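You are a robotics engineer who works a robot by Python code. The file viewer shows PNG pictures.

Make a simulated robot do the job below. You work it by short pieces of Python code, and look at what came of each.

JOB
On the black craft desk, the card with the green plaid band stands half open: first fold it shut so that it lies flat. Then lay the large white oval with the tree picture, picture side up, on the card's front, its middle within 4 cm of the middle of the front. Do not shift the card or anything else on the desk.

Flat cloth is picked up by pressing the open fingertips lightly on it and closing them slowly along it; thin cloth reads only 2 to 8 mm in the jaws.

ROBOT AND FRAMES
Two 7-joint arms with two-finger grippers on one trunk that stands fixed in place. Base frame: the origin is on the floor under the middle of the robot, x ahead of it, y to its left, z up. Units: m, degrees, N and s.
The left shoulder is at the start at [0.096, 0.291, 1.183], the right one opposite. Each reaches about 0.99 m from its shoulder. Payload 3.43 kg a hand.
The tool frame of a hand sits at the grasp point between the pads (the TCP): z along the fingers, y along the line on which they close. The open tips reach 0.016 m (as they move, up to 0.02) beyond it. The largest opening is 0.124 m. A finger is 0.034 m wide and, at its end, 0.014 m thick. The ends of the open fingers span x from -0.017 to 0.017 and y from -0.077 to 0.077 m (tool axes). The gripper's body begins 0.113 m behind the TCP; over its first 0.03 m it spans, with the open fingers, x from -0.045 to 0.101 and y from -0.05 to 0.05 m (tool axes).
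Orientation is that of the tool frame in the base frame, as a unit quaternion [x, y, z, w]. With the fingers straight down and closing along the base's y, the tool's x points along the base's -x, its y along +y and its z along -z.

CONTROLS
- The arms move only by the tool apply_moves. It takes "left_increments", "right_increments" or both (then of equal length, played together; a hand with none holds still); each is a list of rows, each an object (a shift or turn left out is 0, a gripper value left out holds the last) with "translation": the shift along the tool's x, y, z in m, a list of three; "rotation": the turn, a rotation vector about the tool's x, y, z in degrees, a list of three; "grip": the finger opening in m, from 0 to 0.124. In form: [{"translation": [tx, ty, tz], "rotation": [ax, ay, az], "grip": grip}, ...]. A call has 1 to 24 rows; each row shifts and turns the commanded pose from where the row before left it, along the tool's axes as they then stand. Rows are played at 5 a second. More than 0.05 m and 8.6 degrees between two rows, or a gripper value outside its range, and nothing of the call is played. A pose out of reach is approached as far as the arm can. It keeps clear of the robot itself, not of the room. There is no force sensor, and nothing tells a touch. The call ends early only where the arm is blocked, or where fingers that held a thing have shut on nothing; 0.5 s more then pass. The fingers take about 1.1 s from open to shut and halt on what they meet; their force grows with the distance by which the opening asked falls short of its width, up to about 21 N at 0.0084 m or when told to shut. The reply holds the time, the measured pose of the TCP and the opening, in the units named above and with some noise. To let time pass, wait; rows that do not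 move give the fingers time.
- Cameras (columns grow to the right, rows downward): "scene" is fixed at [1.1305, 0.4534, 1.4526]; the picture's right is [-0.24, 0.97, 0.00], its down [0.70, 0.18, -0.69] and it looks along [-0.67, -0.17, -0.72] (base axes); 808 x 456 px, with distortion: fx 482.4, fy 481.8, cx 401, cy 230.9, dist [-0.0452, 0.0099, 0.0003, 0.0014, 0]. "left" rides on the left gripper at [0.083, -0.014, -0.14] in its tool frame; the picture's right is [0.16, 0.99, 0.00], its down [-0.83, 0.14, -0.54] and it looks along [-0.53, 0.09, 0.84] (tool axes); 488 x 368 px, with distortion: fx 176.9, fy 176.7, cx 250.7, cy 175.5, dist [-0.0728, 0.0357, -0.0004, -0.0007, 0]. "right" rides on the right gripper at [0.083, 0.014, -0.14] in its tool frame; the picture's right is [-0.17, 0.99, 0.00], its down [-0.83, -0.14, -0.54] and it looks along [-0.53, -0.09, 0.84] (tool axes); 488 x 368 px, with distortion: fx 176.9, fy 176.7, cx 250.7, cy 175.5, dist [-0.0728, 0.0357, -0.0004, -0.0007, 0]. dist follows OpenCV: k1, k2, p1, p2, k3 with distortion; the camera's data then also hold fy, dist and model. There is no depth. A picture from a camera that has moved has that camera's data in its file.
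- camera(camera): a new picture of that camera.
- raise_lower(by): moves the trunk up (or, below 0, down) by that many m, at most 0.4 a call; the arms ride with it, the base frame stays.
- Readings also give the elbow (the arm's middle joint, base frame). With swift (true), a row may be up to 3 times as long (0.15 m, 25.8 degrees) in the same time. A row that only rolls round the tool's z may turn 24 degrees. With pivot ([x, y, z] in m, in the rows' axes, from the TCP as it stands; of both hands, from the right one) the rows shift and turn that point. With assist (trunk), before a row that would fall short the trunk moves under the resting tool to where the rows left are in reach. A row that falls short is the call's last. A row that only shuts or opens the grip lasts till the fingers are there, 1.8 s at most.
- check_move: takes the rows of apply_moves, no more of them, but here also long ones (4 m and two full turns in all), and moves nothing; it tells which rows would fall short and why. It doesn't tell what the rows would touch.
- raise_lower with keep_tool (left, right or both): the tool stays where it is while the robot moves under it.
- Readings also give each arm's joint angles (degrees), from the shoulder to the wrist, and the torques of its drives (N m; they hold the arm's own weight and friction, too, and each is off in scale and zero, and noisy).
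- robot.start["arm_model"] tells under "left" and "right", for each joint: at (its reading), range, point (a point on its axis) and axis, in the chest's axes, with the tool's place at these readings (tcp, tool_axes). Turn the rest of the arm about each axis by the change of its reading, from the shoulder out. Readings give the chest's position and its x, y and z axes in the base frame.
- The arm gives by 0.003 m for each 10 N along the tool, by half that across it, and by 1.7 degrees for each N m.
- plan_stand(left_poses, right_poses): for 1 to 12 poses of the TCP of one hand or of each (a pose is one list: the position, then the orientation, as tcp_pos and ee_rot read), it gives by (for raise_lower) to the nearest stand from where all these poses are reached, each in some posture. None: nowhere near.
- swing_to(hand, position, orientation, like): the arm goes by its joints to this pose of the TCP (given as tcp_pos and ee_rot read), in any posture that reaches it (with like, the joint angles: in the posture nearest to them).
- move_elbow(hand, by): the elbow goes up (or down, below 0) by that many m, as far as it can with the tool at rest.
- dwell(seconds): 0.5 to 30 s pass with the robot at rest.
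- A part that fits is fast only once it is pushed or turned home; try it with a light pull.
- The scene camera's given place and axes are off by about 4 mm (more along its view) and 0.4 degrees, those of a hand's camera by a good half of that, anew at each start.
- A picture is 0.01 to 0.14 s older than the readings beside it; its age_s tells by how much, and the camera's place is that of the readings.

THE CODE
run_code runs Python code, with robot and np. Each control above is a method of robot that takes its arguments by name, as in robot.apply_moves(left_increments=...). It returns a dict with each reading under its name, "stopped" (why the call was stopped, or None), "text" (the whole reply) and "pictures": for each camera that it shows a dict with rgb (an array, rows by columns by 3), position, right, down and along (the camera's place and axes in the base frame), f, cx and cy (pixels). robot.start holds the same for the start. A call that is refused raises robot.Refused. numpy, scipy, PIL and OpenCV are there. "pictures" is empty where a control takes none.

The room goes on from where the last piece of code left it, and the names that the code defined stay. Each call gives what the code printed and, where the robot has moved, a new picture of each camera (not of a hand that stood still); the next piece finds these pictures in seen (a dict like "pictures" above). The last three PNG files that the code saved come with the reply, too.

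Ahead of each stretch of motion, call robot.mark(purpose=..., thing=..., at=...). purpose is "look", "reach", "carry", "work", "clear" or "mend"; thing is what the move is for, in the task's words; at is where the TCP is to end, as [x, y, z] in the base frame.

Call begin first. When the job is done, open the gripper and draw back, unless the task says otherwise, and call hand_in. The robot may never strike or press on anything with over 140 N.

Request:
begin()

```text
The code runs in /workdir/runs/start0.
t: 0.0
left_tcp_pos: [0.4889, 0.5409, 0.9838]
left_ee_rot: [-0.001, 1.0, 0.0, 0.0]
left_width: 0.124
left_joint angles: [8.3, 122.9, 20.4, 107.5, -71.7, 25.0, 124.8]
left_joint torques: [14.7, 15.96, 10.92, -3.53, -0.25, -0.05, -0.07]
left_elbow: [0.2173, 0.6062, 1.367]
right_tcp_pos: [0.4345, -0.0021, 1.0511]
right_ee_rot: [-0.001, 1.0, 0.0, 0.0]
right_width: 0.1241
right_joint angles: [154.0, 4.1, -88.4, 108.2, -83.6, 29.4, -163.9]
right_joint torques: [19.35, 2.1, 6.78, -5.11, 0.06, 0.28, 0.04]
right_elbow: [0.4328, -0.2869, 1.3758]
trunk travel left (down, up): [-0.335, 0.256]
chest position: [0.08, 0.0001, 1.1933]
chest axes: [[0.8284, 0.0003, -0.5601], [-0.0004, 1.0, 0.0], [0.5601, 0.0002, 0.8284]]
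at 0 s; pictures: scene, right, left
```

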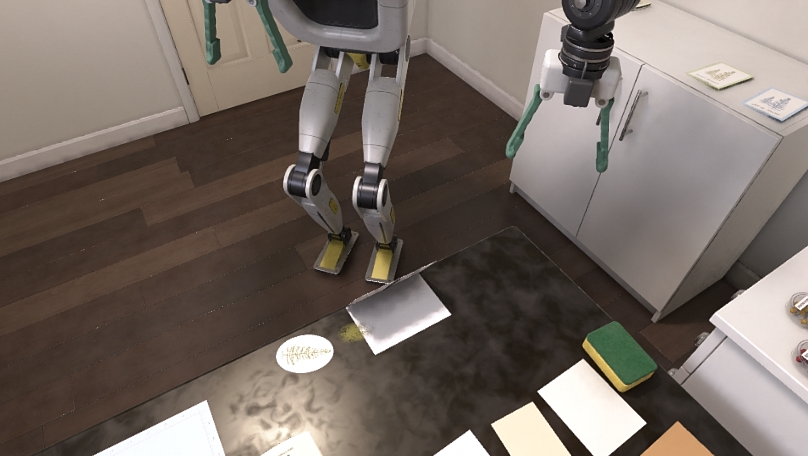

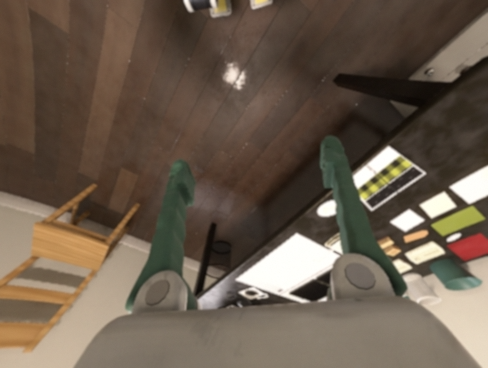

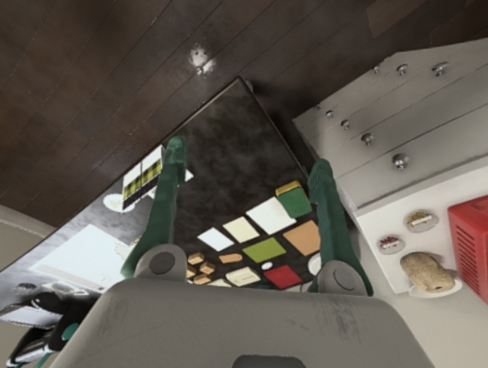

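```python
import cv2, json
from PIL import Image
S=robot.start
print(S.keys())
for k,p in S['pictures'].items():
    print(k,{a:(b if a!='rgb' else b.shape) for a,b in p.items()})
print(S['arm_model'])
def crop(img,box,s,name):
    x0,y0,x1,y1=box
    im=cv2.resize(np.ascontiguousarray(img[y0:y1,x0:x1]),None,fx=s,fy=s,interpolation=cv2.INTER_CUBIC)
    Image.fromarray(im).save(name)
P0=S['pictures']
crop(P0['scene']['rgb'],(260,240,480,400),5,'a.png')
crop(P0['right']['rgb'],(300,125,450,245),7,'b.png')
crop(P0['left']['rgb'],(85,125,225,245),7,'c.png')
```

```text
dict_keys(['stopped', 'text', 't', 'left_tcp_pos', 'left_ee_rot', 'left_width', 'left_joint angles', 'left_joint torques', 'left_elbow', 'right_tcp_pos', 'right_ee_rot', 'right_width', 'right_joint angles', 'right_joint torques', 'right_elbow', 'trunk travel left (down, up)', 'chest position', 'chest axes', 'pictures', 'arm_model'])
scene {'position': array([1.1305, 0.4534, 1.4526]), 'right': array([-0.2417,  0.9704,  0.    ]), 'down': array([ 0.7034,  0.1752, -0.6889]), 'along': array([-0.6685, -0.1665, -0.7248]), 'f': 482.4, 'cx': 401.0, 'cy': 230.9, 'fy': 481.8, 'dist': array([-0.0452,  0.0099,  0.0003,  0.0014,  0.    ]), 'model': 'radial', 'age_s': 0.076, 'rgb': (456, 808, 3)}
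right {'position': array([0.3495, 0.0136, 1.1886]), 'right': array([ 1.645e-01,  9.864e-01, -2.000e-04]), 'down': array([ 0.8306, -0.1384,  0.5393]), 'along': array([ 0.5319, -0.0889, -0.8421]), 'f': 176.9, 'cx': 250.7, 'cy': 175.5, 'fy': 176.7, 'dist': array([-0.0728,  0.0357, -0.0004, -0.0007,  0.    ]), 'model': 'radial', 'age_s': 0.042, 'rgb': (368, 488, 3)}
left {'position': array([0.4064, 0.5258, 1.1243]), 'right': array([-0.1671,  0.9859, -0.0014]), 'down': array([0.83  , 0.1414, 0.5394]), 'along': array([ 0.532 ,  0.089 , -0.8421]), 'f': 176.9, 'cx': 250.7, 'cy': 175.5, 'fy': 176.7, 'dist': array([-0.0728,  0.0357, -0.0004, -0.0007,  0.    ]), 'model': 'radial', 'age_s': 0.02, 'rgb': (368, 488, 3)}
{'left': {'at': [8.34, 122.88, 20.37, 107.51, -71.73, 25.04, 124.82], 'range': [[-66.0, 170.0], [-23.0, 147.0], [-147.0, 147.0], [2.0, 144.0], [-84.0, 84.0], [-115.0, 115.0], [-172.0, 172.0]], 'point': [[0.02, 0.216, 0.0], [0.02, 0.291, 0.0], [0.0109, 0.3879, 0.062], [0.0181, 0.6081, 0.2203], [0.2629, 0.5129, 0.3079], [0.3197, 0.5408, 0.2585], [0.3505, 0.5408, 0.213]], 'axis': [[0.0, -1.0, 0.0], [0.9894, 0.0, 0.145], [0.0787, -0.8398, -0.5371], [0.4585, 0.5089, -0.7285], [-0.1913, -0.744, -0.6402], [-0.6804, 0.5706, -0.4599], [-0.56, -0.0001, 0.8285]], 'slides': [False, False, False, False, False, False, False], 'tcp': [0.4569, 0.5409, 0.0555], 'tool_axes': [[-0.8285, -0.0005, -0.56], [-0.0004, 1.0, -0.0002], [0.56, 0.0001, -0.8285]]}, 'right': {'at': [153.98, 4.14, -88.35, 108.15, -83.63, 29.43, -163.91], 'range': [[-66.0, 170.0], [-23.0, 147.0], [-147.0, 147.0], [2.0, 144.0], [-84.0, 84.0], [-115.0, 115.0], [-172.0, 172.0]], 'point': [[0.02, -0.2161, 0.0], [0.02, -0.291, 0.0], [0.0705, -0.2993, 0.1035], [0.1886, -0.2867, 0.3474], [0.166, -0.0123, 0.3189], [0.2366, -0.0014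, 0.2823], [0.2674, -0.0014, 0.2367]], 'axis': [[0.0, -1.0, 0.0], [0.8986, 0.0, -0.4387], [0.4376, -0.0721, 0.8963], [-0.8992, -0.0287, 0.4367], [0.4176, 0.2421, 0.8758], [-0.2298, 0.9607, -0.156], [0.5604, -0.0004, -0.8282]], 'slides': [False, False, False, False, False, False, False], 'tcp': [0.3739, -0.0015, 0.0794], 'tool_axes': [[-0.8282, -0.0007, -0.5604], [-0.0003, 1.0, -0.0007], [0.5604, -0.0004, -0.8282]]}}
at 0 s; pictures: a.png, b.png, c.png
```

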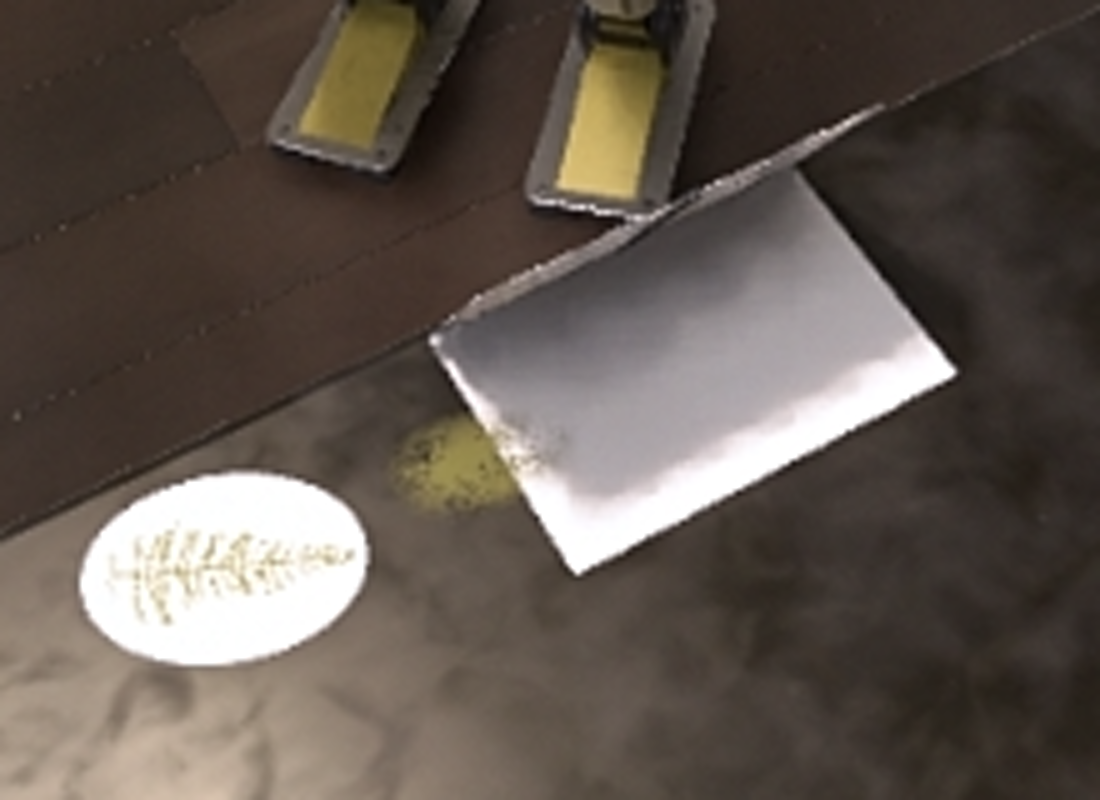

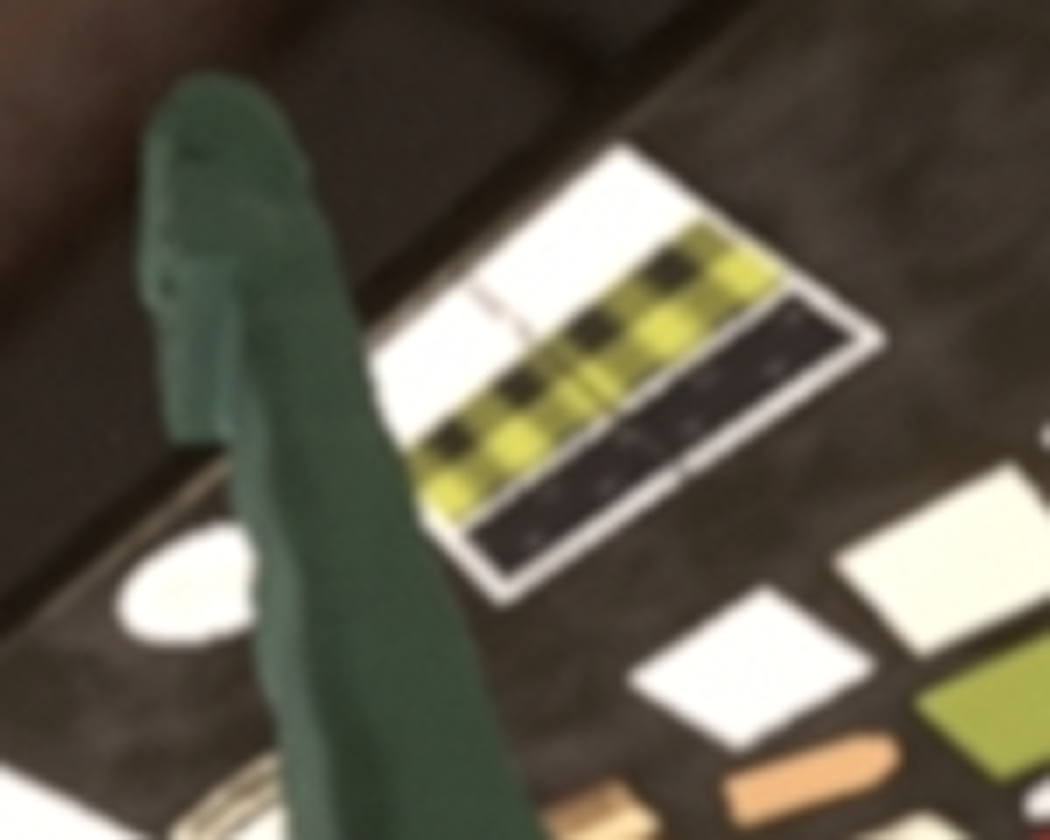

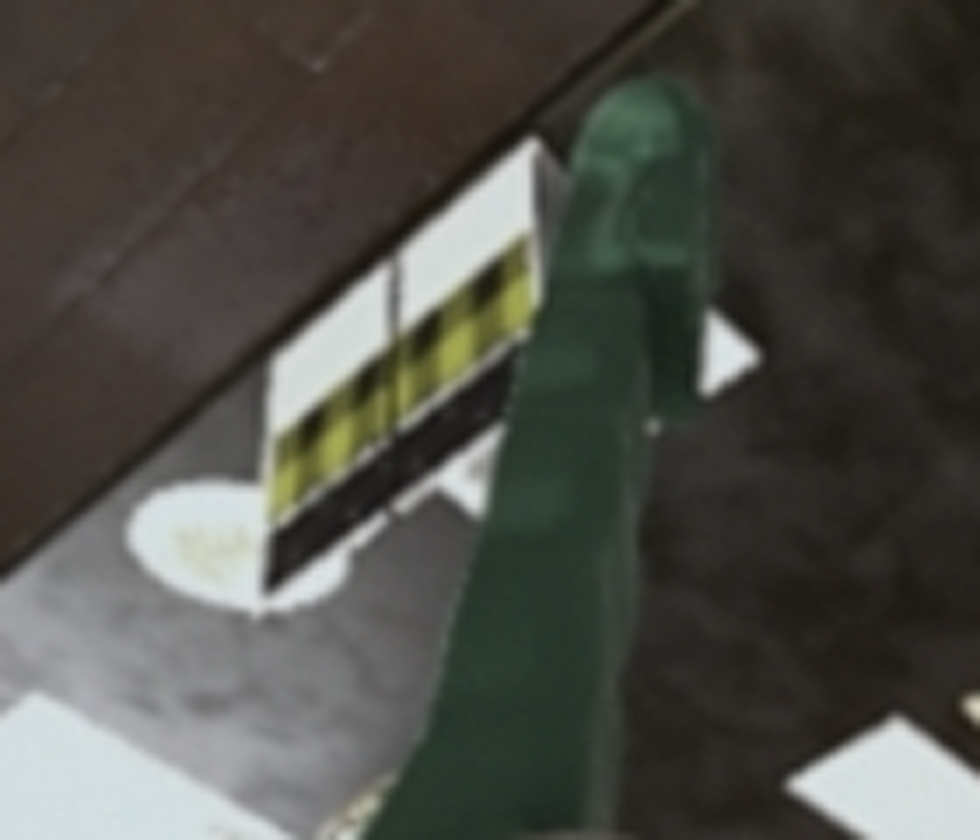

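```python
from scipy.spatial.transform import Rotation as R
np.set_printoptions(precision=4,suppress=True)
def Kof(p): return np.array([[p['f'],0,p['cx']],[0,p['fy'],p['cy']],[0,0,1]])
def ray(p,uv):
    n=cv2.undistortPointsIter(np.array([[uv]],float),Kof(p),np.array(p['dist']),None,None,(3,50,1e-9))[0,0]
    d=n[0]*p['right']+n[1]*p['down']+p['along']
    return np.array(p['position']),d/np.linalg.norm(d)
def proj(p,X):
    X=np.atleast_2d(X)-p['position']
    c=np.stack([X@p['right'],X@p['down'],X@p['along']],1)
    return cv2.projectPoints(c,np.zeros(3),np.zeros(3),Kof(p),np.array(p['dist']))[0][:,0]
def tri(rs):
    A=np.zeros((3,3));b=np.zeros(3)
    for o,d in rs:
        M=np.eye(3)-np.outer(d,d);A+=M;b+=M@o
    X=np.linalg.solve(A,b)
    return X,[round(float(np.linalg.norm(np.cross(X-o,d))),4) for o,d in rs]
def onz(p,uv,z):
    o,d=ray(p,uv);return o+d*(z-o[2])/d[2]
def un(box,s,X,Y): return (box[0]+(X+.5)/s-.5,box[1]+(Y+.5)/s-.5)
sc=lambda X,Y: ray(P0['scene'],un((260,240),5,X,Y))
ri=lambda X,Y: ray(P0['right'],un((300,125),7,X,Y))
le=lambda X,Y: ray(P0['left'],un((85,125),7,X,Y))
print('A',tri([sc(432,340),le(272,360)]))
print('B',tri([sc(797,168),le(537,137),ri(621,143)]))
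print('C',tri([sc(957,373),le(765,355)]))
print('E',tri([sc(884,104),ri(888,340)]))
print('F',tri([sc(475,297),ri(503,606),le(258,617)]))
print('F',tri([ri(503,606),le(258,617)]))
print('deskcorner',tri([ray(P0['scene'],(515,226)),ray(P0['left'],(240,77))]))
crop(P0['scene']['rgb'],(400,200,808,456),3,'a.png')
crop(P0['right']['rgb'],(330,150,488,310),6,'b.png')
crop(P0['left']['rgb'],(170,160,340,300),6,'c.png')
```

```text
A (array([0.6922, 0.2471, 0.7599]), [0.0007, 0.0007])
B (array([0.5876, 0.3515, 0.7575]), [0.0017, 0.0019, 0.0019])
C (array([0.6605, 0.425 , 0.7584]), [0.0008, 0.0008])
E (array([0.6252, 0.3866, 0.8495]), [0.0005, 0.0005])
F (array([0.7306, 0.2827, 0.8472]), [0.0027, 0.0018, 0.0035])
F (array([0.7331, 0.284 , 0.8448]), [0.0019, 0.0019])
deskcorner (array([0.4286, 0.5109, 0.7654]), [0.0013, 0.0013])
at 0 s; pictures: a.png, b.png, c.png
```

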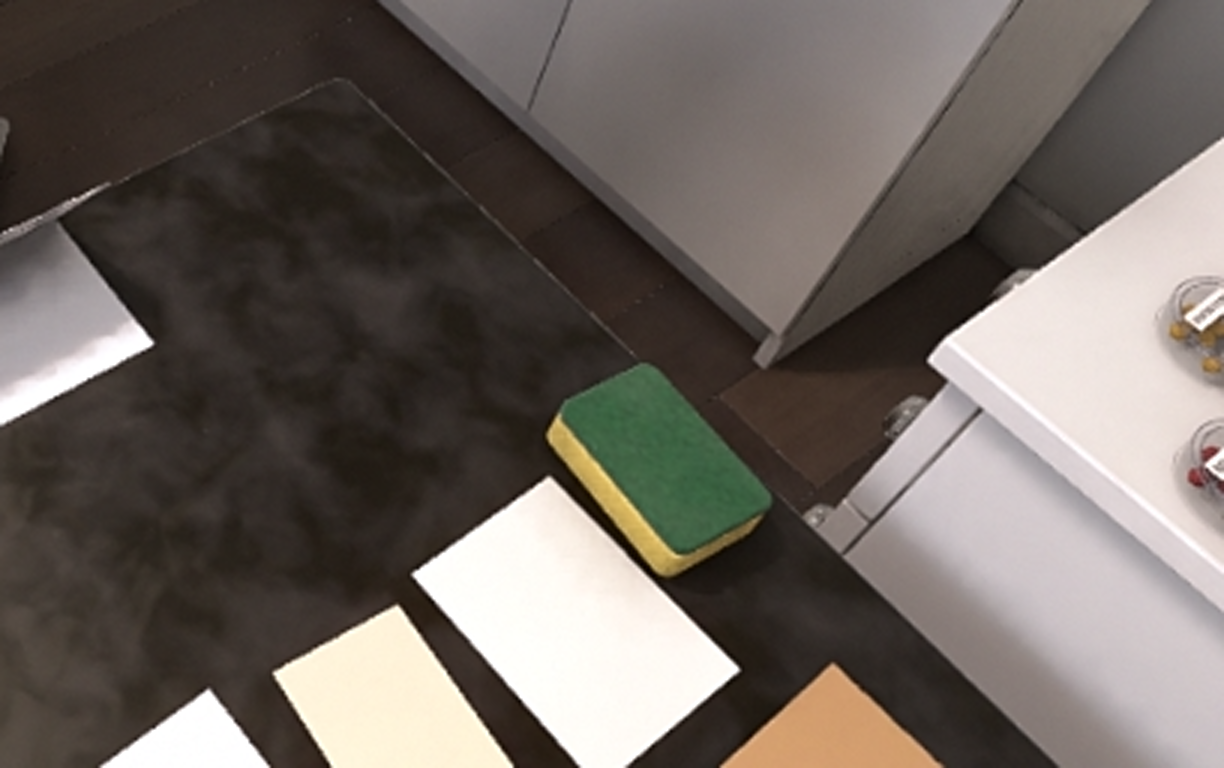

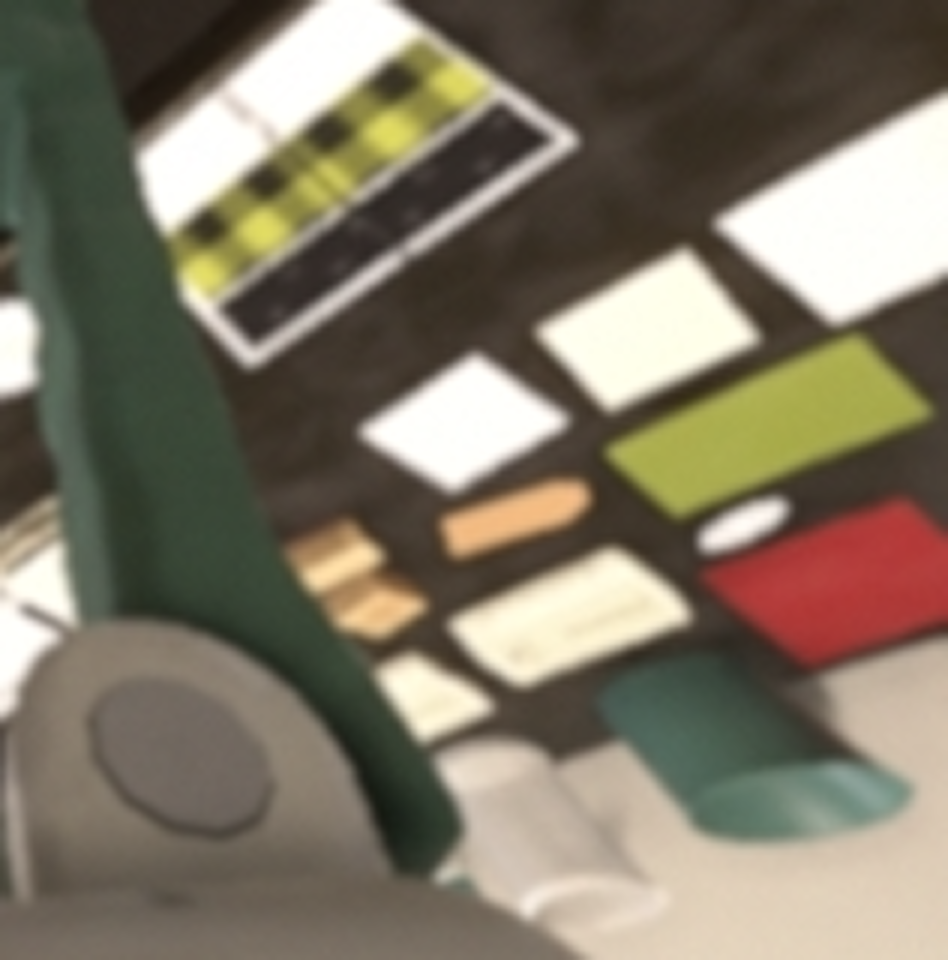

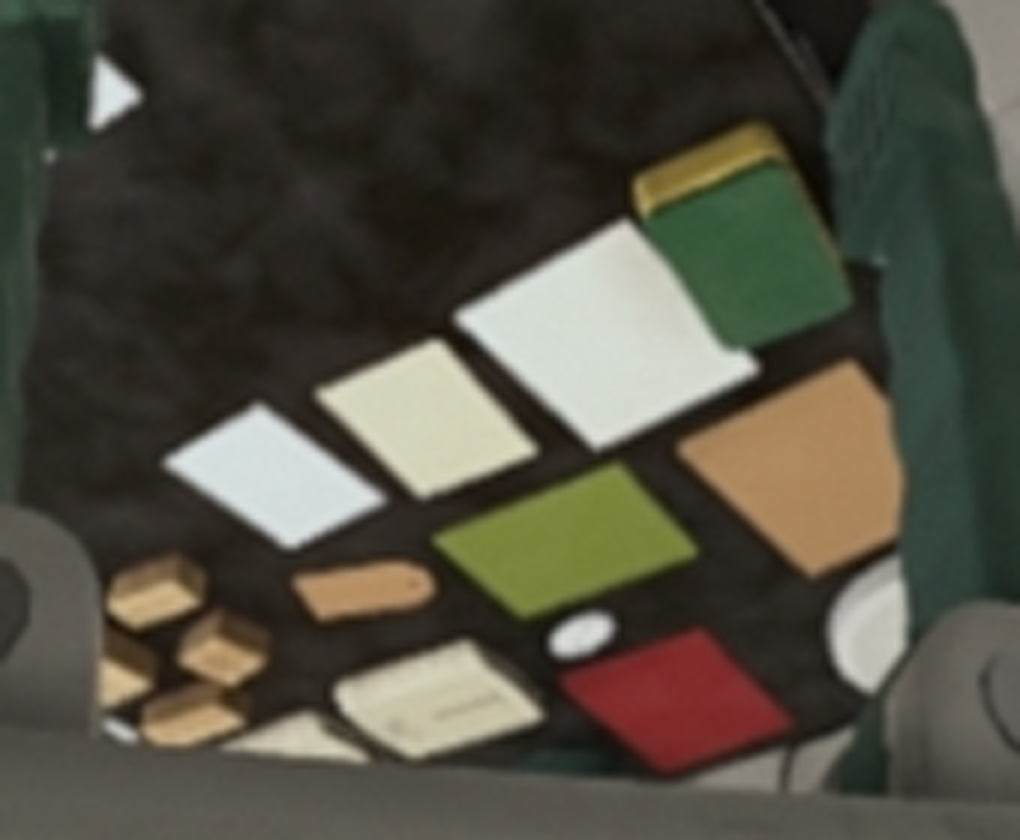

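```python
sc2=lambda X,Y: ray(P0['scene'],un((400,200),3,X,Y))
ri2=lambda X,Y: ray(P0['right'],un((330,150),6,X,Y))
le2=lambda X,Y: ray(P0['left'],un((170,160),6,X,Y))
print(tri([sc2(412,575),ri2(712,222),le2(452,318)]))
print(tri([sc2(549,476),le2(627,217)]))
print(tri([sc2(741,669),le2(762,370)]))
print(tri([sc2(399,605),ri2(688,244),le2(440,337)]))
print(tri([sc2(273,672),ri2(531,329),le2(313,392)]))
print(tri([sc2(209,689),ri2(476,351),le2(259,402)]))
z=0.759
img=P0['scene']['rgb']
g=img.min(2)
m=(g>190).astype(np.uint8)
m[:330]=0;m[378:]=0;m[:,:270]=0;m[:,338:]=0
cs,_=cv2.findContours(m,cv2.RETR_EXTERNAL,cv2.CHAIN_APPROX_NONE)
c=max(cs,key=len)[:,0]
W=np.array([onz(P0['scene'],q,z) for q in c])
el=cv2.fitEllipse((W[:,:2]*1000).astype(np.float32));print(el)
for n,q in dict(A=(432,340),B=(797,168),C=(957,373),D=(578,576),e1=(0,541),e2=(230,430),e3=(400,346),e4=(1098,12)).items():
    print(n,onz(P0['scene'],un((260,240),5,*q),z))
for q in [(515,226),(45,448),(160,394)]: print(onz(P0['scene'],q,z))
crop(img,(265,320,375,390),10,'a.png')
crop(img,(0,340,380,456),3,'b.png')
crop(P0['right']['rgb'],(180,150,400,320),5,'c.png')
```

```text
(array([0.7657, 0.5725, 0.7569]), [0.0029, 0.0005, 0.003])
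(array([0.6923, 0.6403, 0.7565]), [0.0032, 0.0032])
(array([0.778 , 0.7316, 0.7558]), [0.0034, 0.0034])
(array([0.7815, 0.5685, 0.7548]), [0.002, 0.0012, 0.0027])
(array([0.8316, 0.5101, 0.7553]), [0.0028, 0.0007, 0.0024])
(array([0.8454, 0.4831, 0.7544]), [0.0015, 0.0015, 0.0023])
((790.7920532226562, 208.74024963378906), (66.62025451660156, 90.03204345703125), 19.58598518371582)
A [0.6912 0.2461 0.759 ]
B [0.5866 0.3519 0.759 ]
C [0.6606 0.4242 0.759 ]
D [0.7662 0.3201 0.759 ]
e1 [0.8003 0.1347 0.759 ]
e2 [0.7423 0.1917 0.759 ]
e3 [0.6962 0.2362 0.759 ]
e4 [0.483  0.4486 0.759 ]
[0.4223 0.5127 0.759 ]
[ 1.0264 -0.0945  0.759 ]
[0.9117 0.0209 0.759 ]
at 0 s; pictures: a.png, b.png, c.png
```

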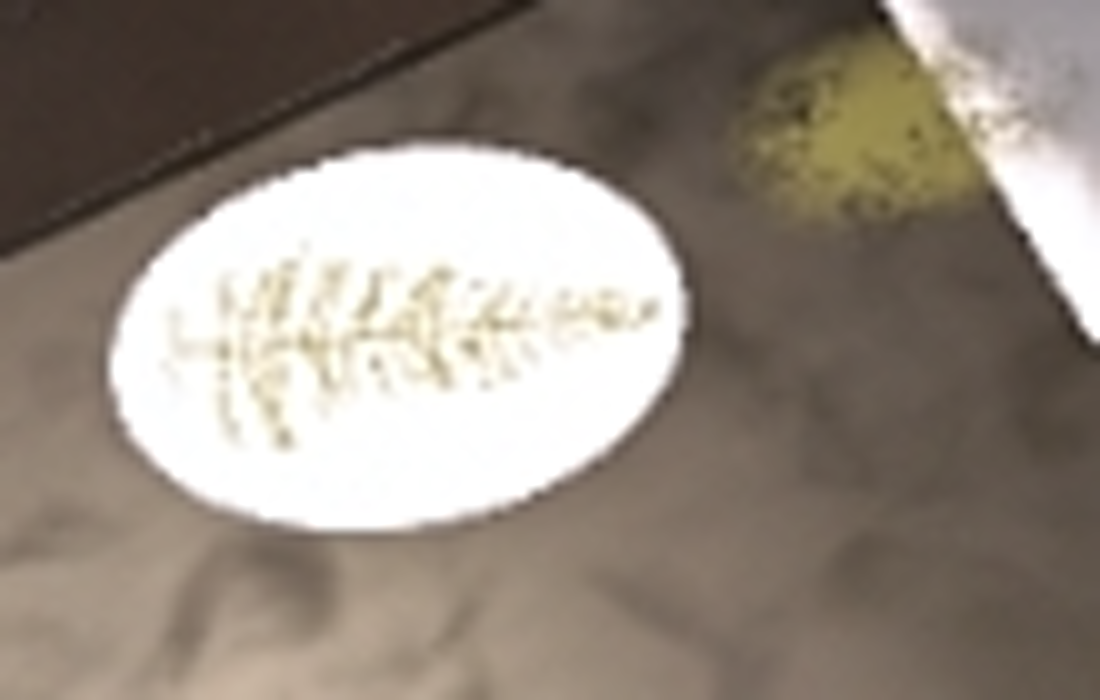

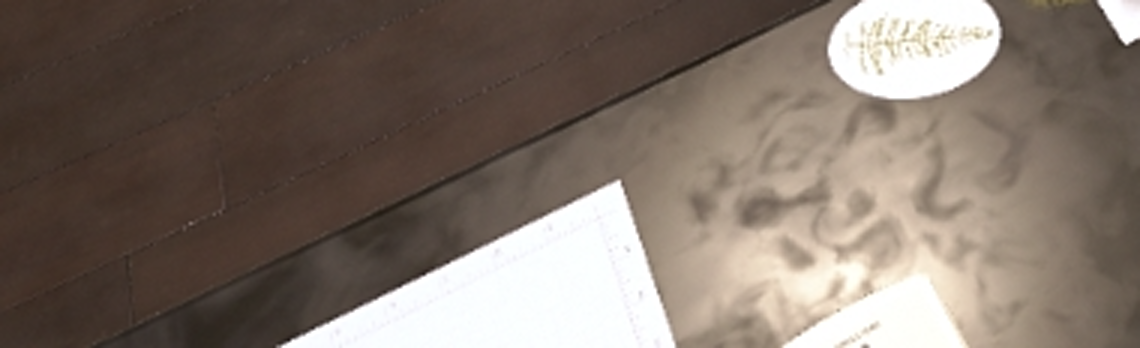

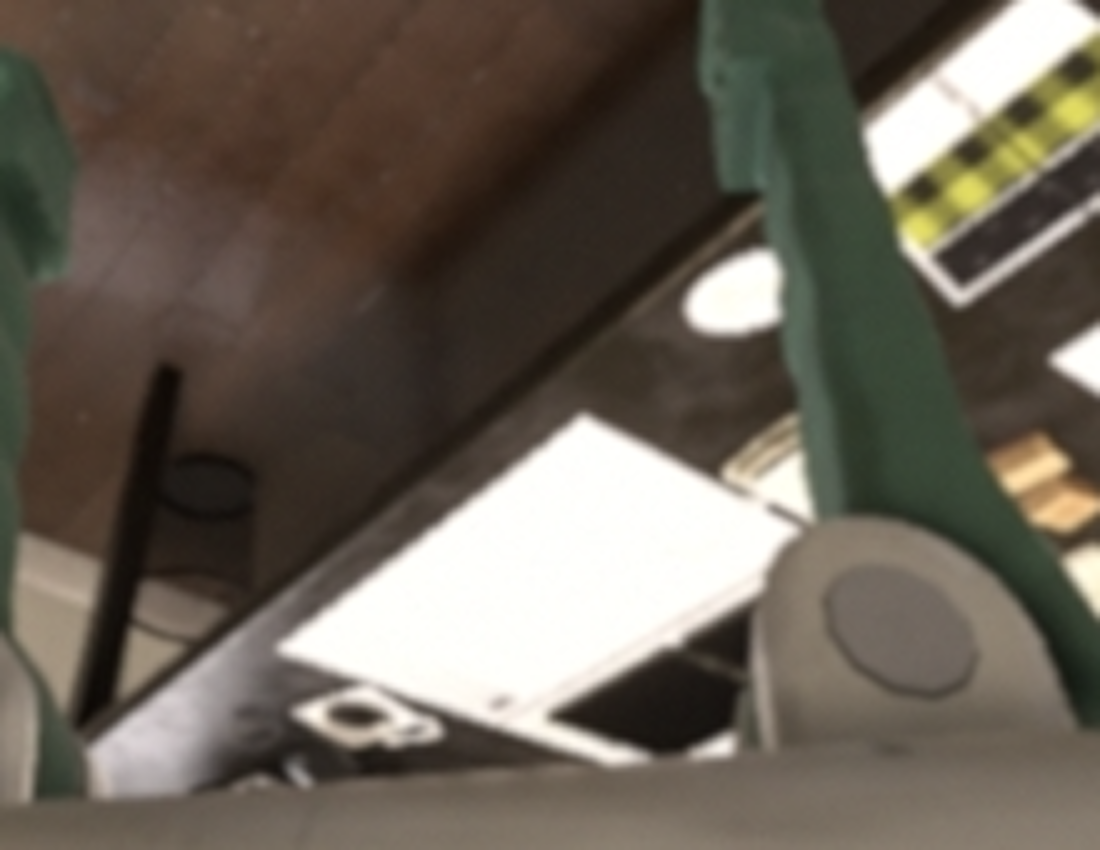

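```python
ims=[robot.camera(camera='scene')['pictures']['scene']['rgb'].astype(float) for i in range(4)]
av=np.mean(ims,0).astype(np.uint8)
crop(av,(490,40,640,190),7,'a.png')
crop(av,(185,0,310,85),8,'b.png')
crop(P0['left']['rgb'],(100,110,400,320),4,'c.png')
n=np.array([1,1,0])/np.sqrt(2); e=np.array([-1,1,0])/np.sqrt(2); Z=np.array([0,0,1.])
def ori(tilt,yaw=0):
    t=np.radians(tilt)
    zt=np.sin(t)*n-np.cos(t)*Z; xt=-np.cos(t)*n-np.sin(t)*Z
    return R.from_euler('z',yaw,degrees=True)*R.from_matrix(np.stack([xt,np.cross(zt,xt),zt],1))
def pose(p,r): return [float(v) for v in p]+[float(v) for v in r.as_quat()]
for nm,ps in dict(fold0=[pose([0.66,0.32,0.845],ori(45))],fold1=[pose([0.70,0.36,0.78],ori(0))],oval=[pose([0.79,0.209,0.778],ori(0))],oval20=[pose([0.79,0.209,0.778],ori(20))],ovalg=[pose([0.79,0.209,0.778],ori(0,64.6))],ovalg2=[pose([0.79,0.209,0.778],ori(0,64.6-180))]).items():
    print(nm,robot.plan_stand(left_poses=ps)['text'])
```

```text
fold0 by: 0.0
fold1 by: -0.1
oval by: -0.2
oval20 by: -0.2
ovalg by: -0.2
ovalg2 by: -0.2
at 0 s; pictures: scene, a.png, b.png, c.png
```

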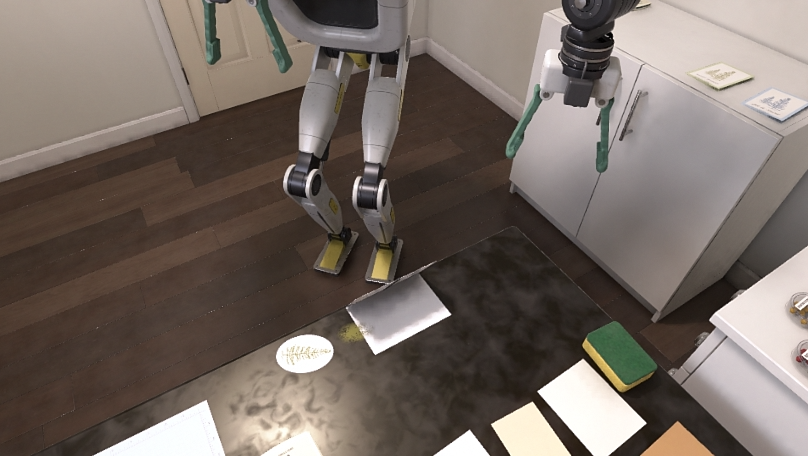

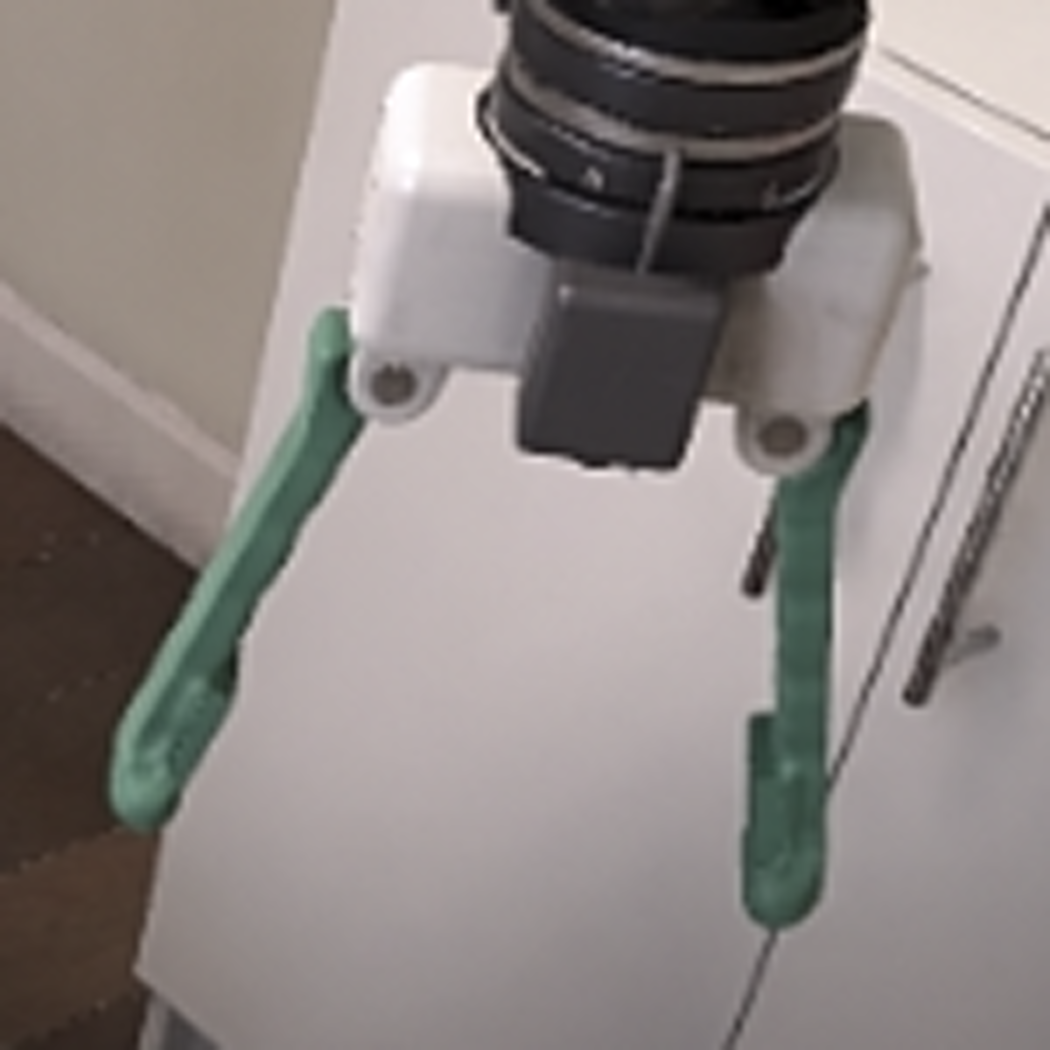

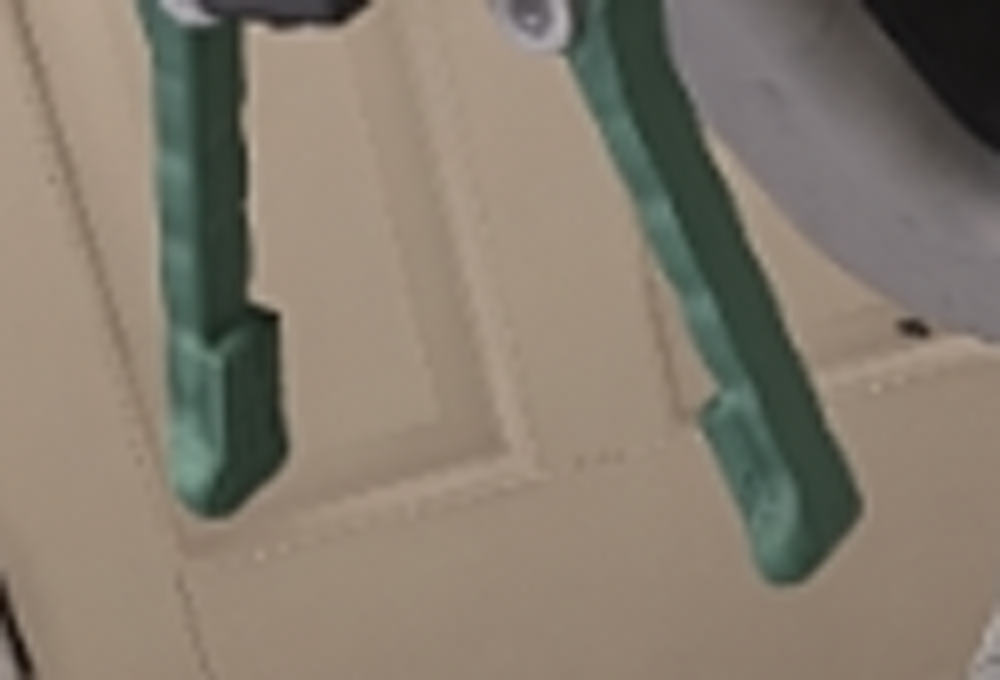

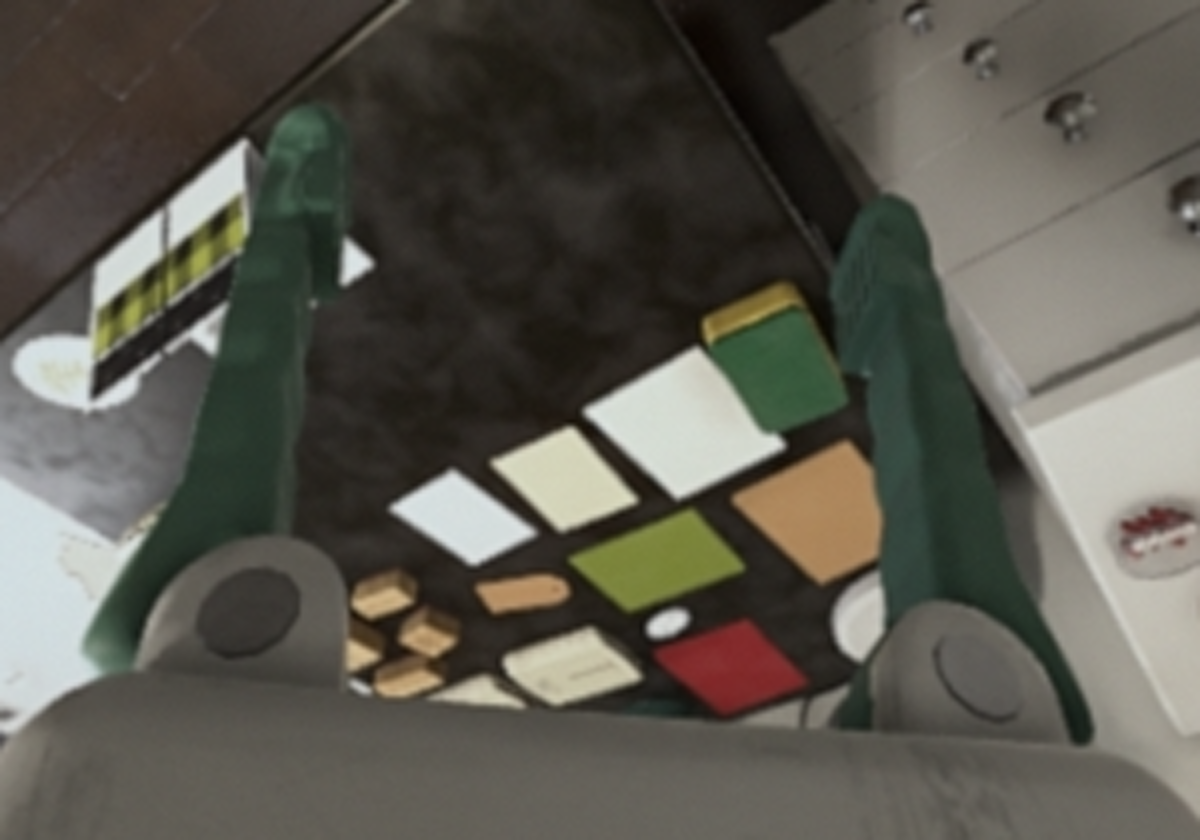

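```python
def W3(a,b,z): return a*n+b*e+z*Z
def NE(p): return np.array([np.dot(p,n),np.dot(p,e),p[2]])
def side(pitch,up=True):
    t=np.radians(pitch)
    zt=np.cos(t)*n-np.sin(t)*Z; xt=e if up else -e
    return R.from_matrix(np.stack([xt,np.cross(zt,xt),zt],1))
print(NE(np.array([.7908,.2087,.759])),NE(np.array([.6912,.2461,.759])),NE(np.array([.5866,.3519,.759])))
L=[pose(W3(.69,-.24,.845),ori(45)),pose(W3(.75,-.24,.778),ori(0)),pose(W3(.70,-.24,.95),ori(0))]
for up in (True,False):
    Rr=[pose(W3(.68,-.411,.73),side(30,up)),pose(W3(.64,-.411,.76),side(0,up)),pose(W3(.64,-.24,.76),side(0,up)),pose(W3(.68,-.411,.78),side(30,up))]
    print(up,robot.plan_stand(right_poses=Rr)['text'])
    try: print(robot.plan_stand(left_poses=L+L[:1],right_poses=Rr)['text'])
    except Exception as ex: print(ex)
print(robot.plan_stand(left_poses=L)['text'])
def rows_from(p0,r0,poses,grips=None):
    rows=[];p=np.array(p0,float);r=r0
    for i,(q,s) in enumerate(poses):
        row={'translation':[float(v) for v in r.inv().apply(q-p)],'rotation':[float(v) for v in (r.inv()*s).as_rotvec(degrees=True)]}
        if grips is not None and grips[i] is not None: row['grip']=float(grips[i])
        rows.append(row);p=np.array(q);r=s
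    return rows
for up in (True,False):
    print(up,robot.check_move(right_increments=rows_from(S['right_tcp_pos'],R.from_quat(S['right_ee_rot']),[(W3(.66,-.411,.96),side(30,up))]))['text'])
print(robot.check_move(left_increments=rows_from(S['left_tcp_pos'],R.from_quat(S['left_ee_rot']),[(W3(.66,-.24,.87),ori(45)),(W3(.75,-.24,.778),ori(15))]))['text'])
```

```text
[ 0.7068 -0.4116  0.759 ] [ 0.6628 -0.3147  0.759 ] [ 0.6636 -0.166   0.759 ]
True by: -0.2
by: None
False by: -0.2
by: 0.0
by: 0.0
True every row is in reach
False right hand would fall short: row 1 (row 1: joint 1, 7 at its end (1 is at the shoulder); short by 0.337 m and 125.0 degrees; another posture of the arm reaches the last pose; with assist the robot looks for a place from which the rows are in reach)
left hand would fall short: row 1, 2 (row 1: joint 7 at its end (1 is at the shoulder); short by 0.169 m and 34.0 degrees; another posture of the arm reaches the last pose; with assist the robot looks for a place from which the rows are in reach)
at 0 s; pictures: scene
```

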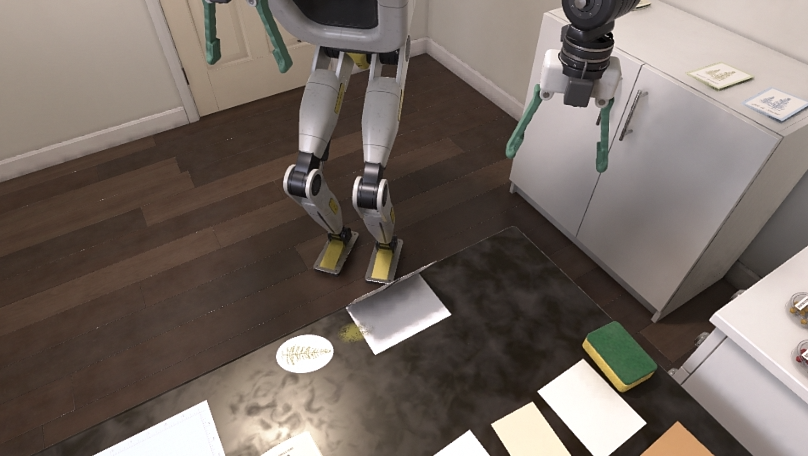

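```python
L=[pose(W3(.68,-.24,.85),side(60)),pose(W3(.75,-.24,.778),side(80)),pose(W3(.70,-.12,.90),side(80)),pose(W3(.63,-.24,.775),side(80))]
Rr=[pose(W3(.67,-.411,.71),side(30)),pose(W3(.64,-.411,.76),side(0)),pose(W3(.64,-.24,.76),side(0)),pose(W3(.68,-.24,.78),side(30))]
print(robot.plan_stand(left_poses=L,right_poses=Rr)['text'])
print(robot.check_move(left_increments=rows_from(S['left_tcp_pos'],R.from_quat(S['left_ee_rot']),[(W3(.66,-.24,.87),side(60)),(W3(.75,-.24,.778),side(80))]))['text'])
print(robot.check_move(left_increments=rows_from(S['left_tcp_pos'],R.from_quat(S['left_ee_rot']),[(np.array(S['left_tcp_pos'])+.2*Z,R.from_quat(S['left_ee_rot'])),(W3(.66,-.24,1.07),side(60)),(W3(.75,-.24,.978),side(80))]))['text'])
print(robot.check_move(right_increments=rows_from(S['right_tcp_pos'],R.from_quat(S['right_ee_rot']),[(W3(.67,-.411,.91),side(30)),(W3(.64,-.411,.96),side(0)),(W3(.64,-.24,.96),side(0)),(W3(.68,-.24,.98),side(30))]))['text'])
```

```text
by: None
left hand would fall short: row 1, 2 (row 1: joint 2, 5 at its end (1 is at the shoulder); short by 0.052 m and 9.0 degrees; another posture of the arm reaches the last pose; with assist the robot looks for a place from which the rows are in reach)
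left hand would fall short: row 2, 3 (row 2: joint 2, 5 at its end (1 is at the shoulder); short by 0.096 m and 16.0 degrees; another posture of the arm reaches the last pose; with assist the robot looks for a place from which the rows are in reach)
right hand would fall short: row 3, 4 (row 3: the arm would meet the robot's body; short by 0.058 m and 0.0 degrees; no clear posture reaches the last pose from here; it does with the tool turned by [5.0, 5.0, 13.0] degrees about the base axes; with assist the robot looks for a place from which the rows are in reach)
at 0 s; pictures: scene
```

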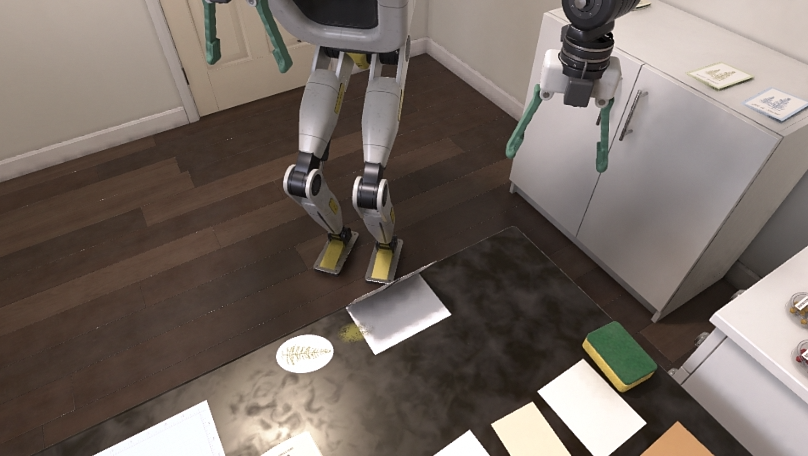

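```python
import time
def sidey(pitch,yaw=0,up=True): return R.from_euler('z',yaw,degrees=True)*side(pitch,up)
t0=time.time()
for hand in ('right','left'):
  for yaw in ((0,10,20,30,40) if hand=='right' else (0,-15,-30,-45)):
    out=[]
    for nm,p in dict(pick=W3(.64,-.411,.76),place=W3(.64,-.24,.76)).items():
        for up in ((True,) if hand=='right' else (True,False)):
            out.append((nm,up,robot.plan_stand(**{hand+'_poses':[pose(p,sidey(0,yaw,up))]})['text']))
    print(hand,yaw,out,round(time.time()-t0))
```

```text
right 0 [('pick', True, 'by: -0.2'), ('place', True, 'by: -0.2')] 0
right 10 [('pick', True, 'by: -0.2'), ('place', True, 'by: -0.2')] 0
right 20 [('pick', True, 'by: -0.2'), ('place', True, 'by: -0.2')] 1
right 30 [('pick', True, 'by: -0.3'), ('place', True, 'by: -0.2')] 1
right 40 [('pick', True, 'by: -0.3'), ('place', True, 'by: -0.2')] 1
left 0 [('pick', True, 'by: 0.0'), ('pick', False, 'by: 0.0'), ('place', True, 'by: 0.1'), ('place', False, 'by: 0.1')] 2
left -15 [('pick', True, 'by: -0.1'), ('pick', False, 'by: -0.1'), ('place', True, 'by: 0.0'), ('place', False, 'by: 0.0')] 2
left -30 [('pick', True, 'by: -0.1'), ('pick', False, 'by: -0.1'), ('place', True, 'by: 0.0'), ('place', False, 'by: 0.0')] 3
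left -45 [('pick', True, 'by: 0.0'), ('pick', False, 'by: 0.0'), ('place', True, 'by: 0.0'), ('place', False, 'by: 0.0')] 3
at 0 s; pictures: scene
```

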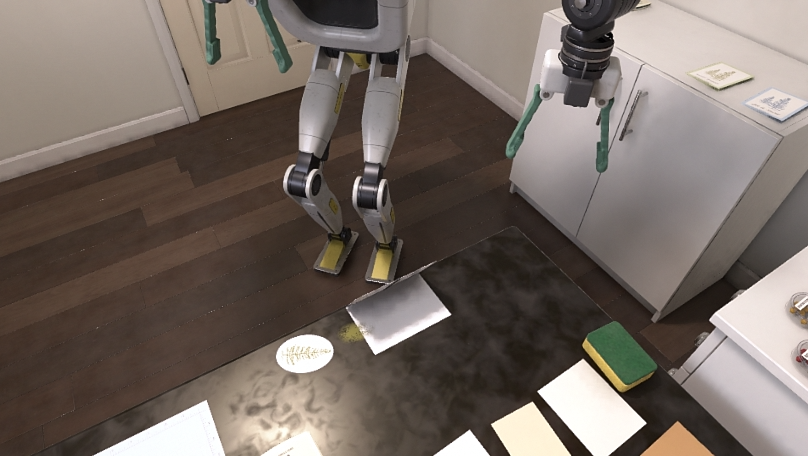

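```python
from scipy.optimize import least_squares
AM=S['arm_model']
def fk(hand,q,cp,ca):
    m=AM[hand]; Rm=np.eye(3); t=np.zeros(3); pts=[]
    for i in range(7):
        a=np.array(m['axis'][i]);a=a/np.linalg.norm(a);p=np.array(m['point'][i])
        pts.append(Rm@p+t)
        Ri=cv2.Rodrigues(a*np.radians(q[i]-m['at'][i]))[0]
        t=t+Rm@(p-Ri@p); Rm=Rm@Ri
    C=np.array(ca).T
    return cp+C@(Rm@np.array(m['tcp'])+t), C@Rm@np.array(m['tool_axes']).T, np.array(pts)@C.T+cp
cp=np.array(S['chest position']);ca=S['chest axes']
for h in ('left','right'): print(fk(h,S[h+'_joint angles'],cp,ca))
def ik(hand,p,r,q0,cp,ca,w=0.0003):
    rg=np.array(AM[hand]['range']);Rt=r.as_matrix()
    def f(q):
        a,b,_=fk(hand,q,cp,ca)
        return np.r_[a-p,0.3*cv2.Rodrigues(b@Rt.T)[0][:,0],w*np.radians(q-q0)]
    s=least_squares(f,np.clip(q0,rg[:,0]+2.1,rg[:,1]-2.1),bounds=(rg[:,0]+2,rg[:,1]-2),max_nfev=60)
    return s.x,np.linalg.norm(s.fun[:6])
np.set_printoptions(precision=3,suppress=True,linewidth=160)
q=np.array(S['left_joint angles'])
for nm,r0,r1 in [('s90',side(90),side(90)),('s75',side(75),side(90)),('s80',side(80),side(80))]:
    qa,ea=ik('left',W3(.69,-.24,.85),r0,q,cp,ca);qb,eb=ik('left',W3(.74,-.24,.778),r1,qa,cp,ca)
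    print(nm,qa,ea,qb,eb)
    print(robot.check_move(left_increments=rows_from(S['left_tcp_pos'],R.from_quat(S['left_ee_rot']),[(W3(.66,-.24,.87),r0),(W3(.74,-.24,.778),r1)]))['text'])
cp2=cp-0.2*Z
q=np.array(S['right_joint angles'])
for p,r in [(W3(.67,-.411,.71),side(30)),(W3(.64,-.411,.76),side(0)),(W3(.64,-.24,.76),side(0))]:
    q,er=ik('right',p,r,q,cp2,ca);print(q,er,fk('right',q,cp2,ca)[2][3])
```

```text
(array([0.4897, 0.5411, 0.9833]), array([[-1.    , -0.    ,  0.0005],
       [-0.    ,  1.    ,  0.0006],
       [-0.0005,  0.0006, -1.    ]]), array([[0.0965, 0.2161, 1.1821],
       [0.0965, 0.2911, 1.1821],
       [0.1237, 0.388 , 1.2386],
       [0.2183, 0.6082, 1.3657],
       [0.4702, 0.513 , 1.3011],
       [0.4896, 0.5409, 1.2283],
       [0.4896, 0.5409, 1.1734]]))
(array([ 0.4341, -0.0013,  1.0493]), array([[-1.    , -0.002 ,  0.001 ],
       [-0.0021,  1.    , -0.0014],
       [-0.001 , -0.0014, -1.    ]]), array([[ 0.0967, -0.216 ,  1.1821],
       [ 0.0967, -0.2909,  1.1821],
       [ 0.1965, -0.2991,  1.2396],
       [ 0.4309, -0.2862,  1.3755],
       [ 0.3958, -0.0119,  1.3642],
       [ 0.4338, -0.001 ,  1.2943],
       [ 0.4338, -0.001 ,  1.2393]]))
s90 [-50.736 145.     78.952  80.27  -82.      5.483  90.262] 0.005173942289133994 [-62.625 145.     87.931  67.02  -80.271  -2.882  76.81 ] 0.015365424933963838
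left hand would fall short: row 2 (row 2: joint 2, 5 at its end (1 is at the shoulder); short by 0.04 m and 0.0 degrees; another posture of the arm reaches the last pose; with assist the robot looks for a place from which the rows are in reach)
s75 [-49.556 145.     76.564  93.048 -82.     -9.954 102.753] 0.008474711399483663 [-62.626 145.     87.932  67.02  -80.272  -2.882  76.81 ] 0.015365424908369492
left hand would fall short: row 1, 2 (row 1: joint 2, 5 at its end (1 is at the shoulder); short by 0.007 m and 1.0 degrees; another posture of the arm reaches the last pose; with assist the robot looks for a place from which the rows are in reach)
s80 [-50.001 145.     77.79   88.854 -82.     -4.888  98.627] 0.005317533024773393 [-64.    145.     89.426  74.255 -81.007 -14.878  83.505] 0.007511433509284083
every row is in reach
[ 125.009    0.263 -112.666   73.835  -14.538  -21.418 -157.72 ] 4.845888919664891e-07 [ 0.482 -0.263  0.976]
[ 125.132   -0.068 -138.03    80.905   41.284  -38.547 -169.991] 3.8509823207044267e-07 [ 0.482 -0.269  0.965]
[ 125.958  -16.498 -137.1     85.291   38.936  -57.962 -169.991] 1.232475498618998e-07 [ 0.46  -0.16   0.971]
at 0 s; pictures: scene
```

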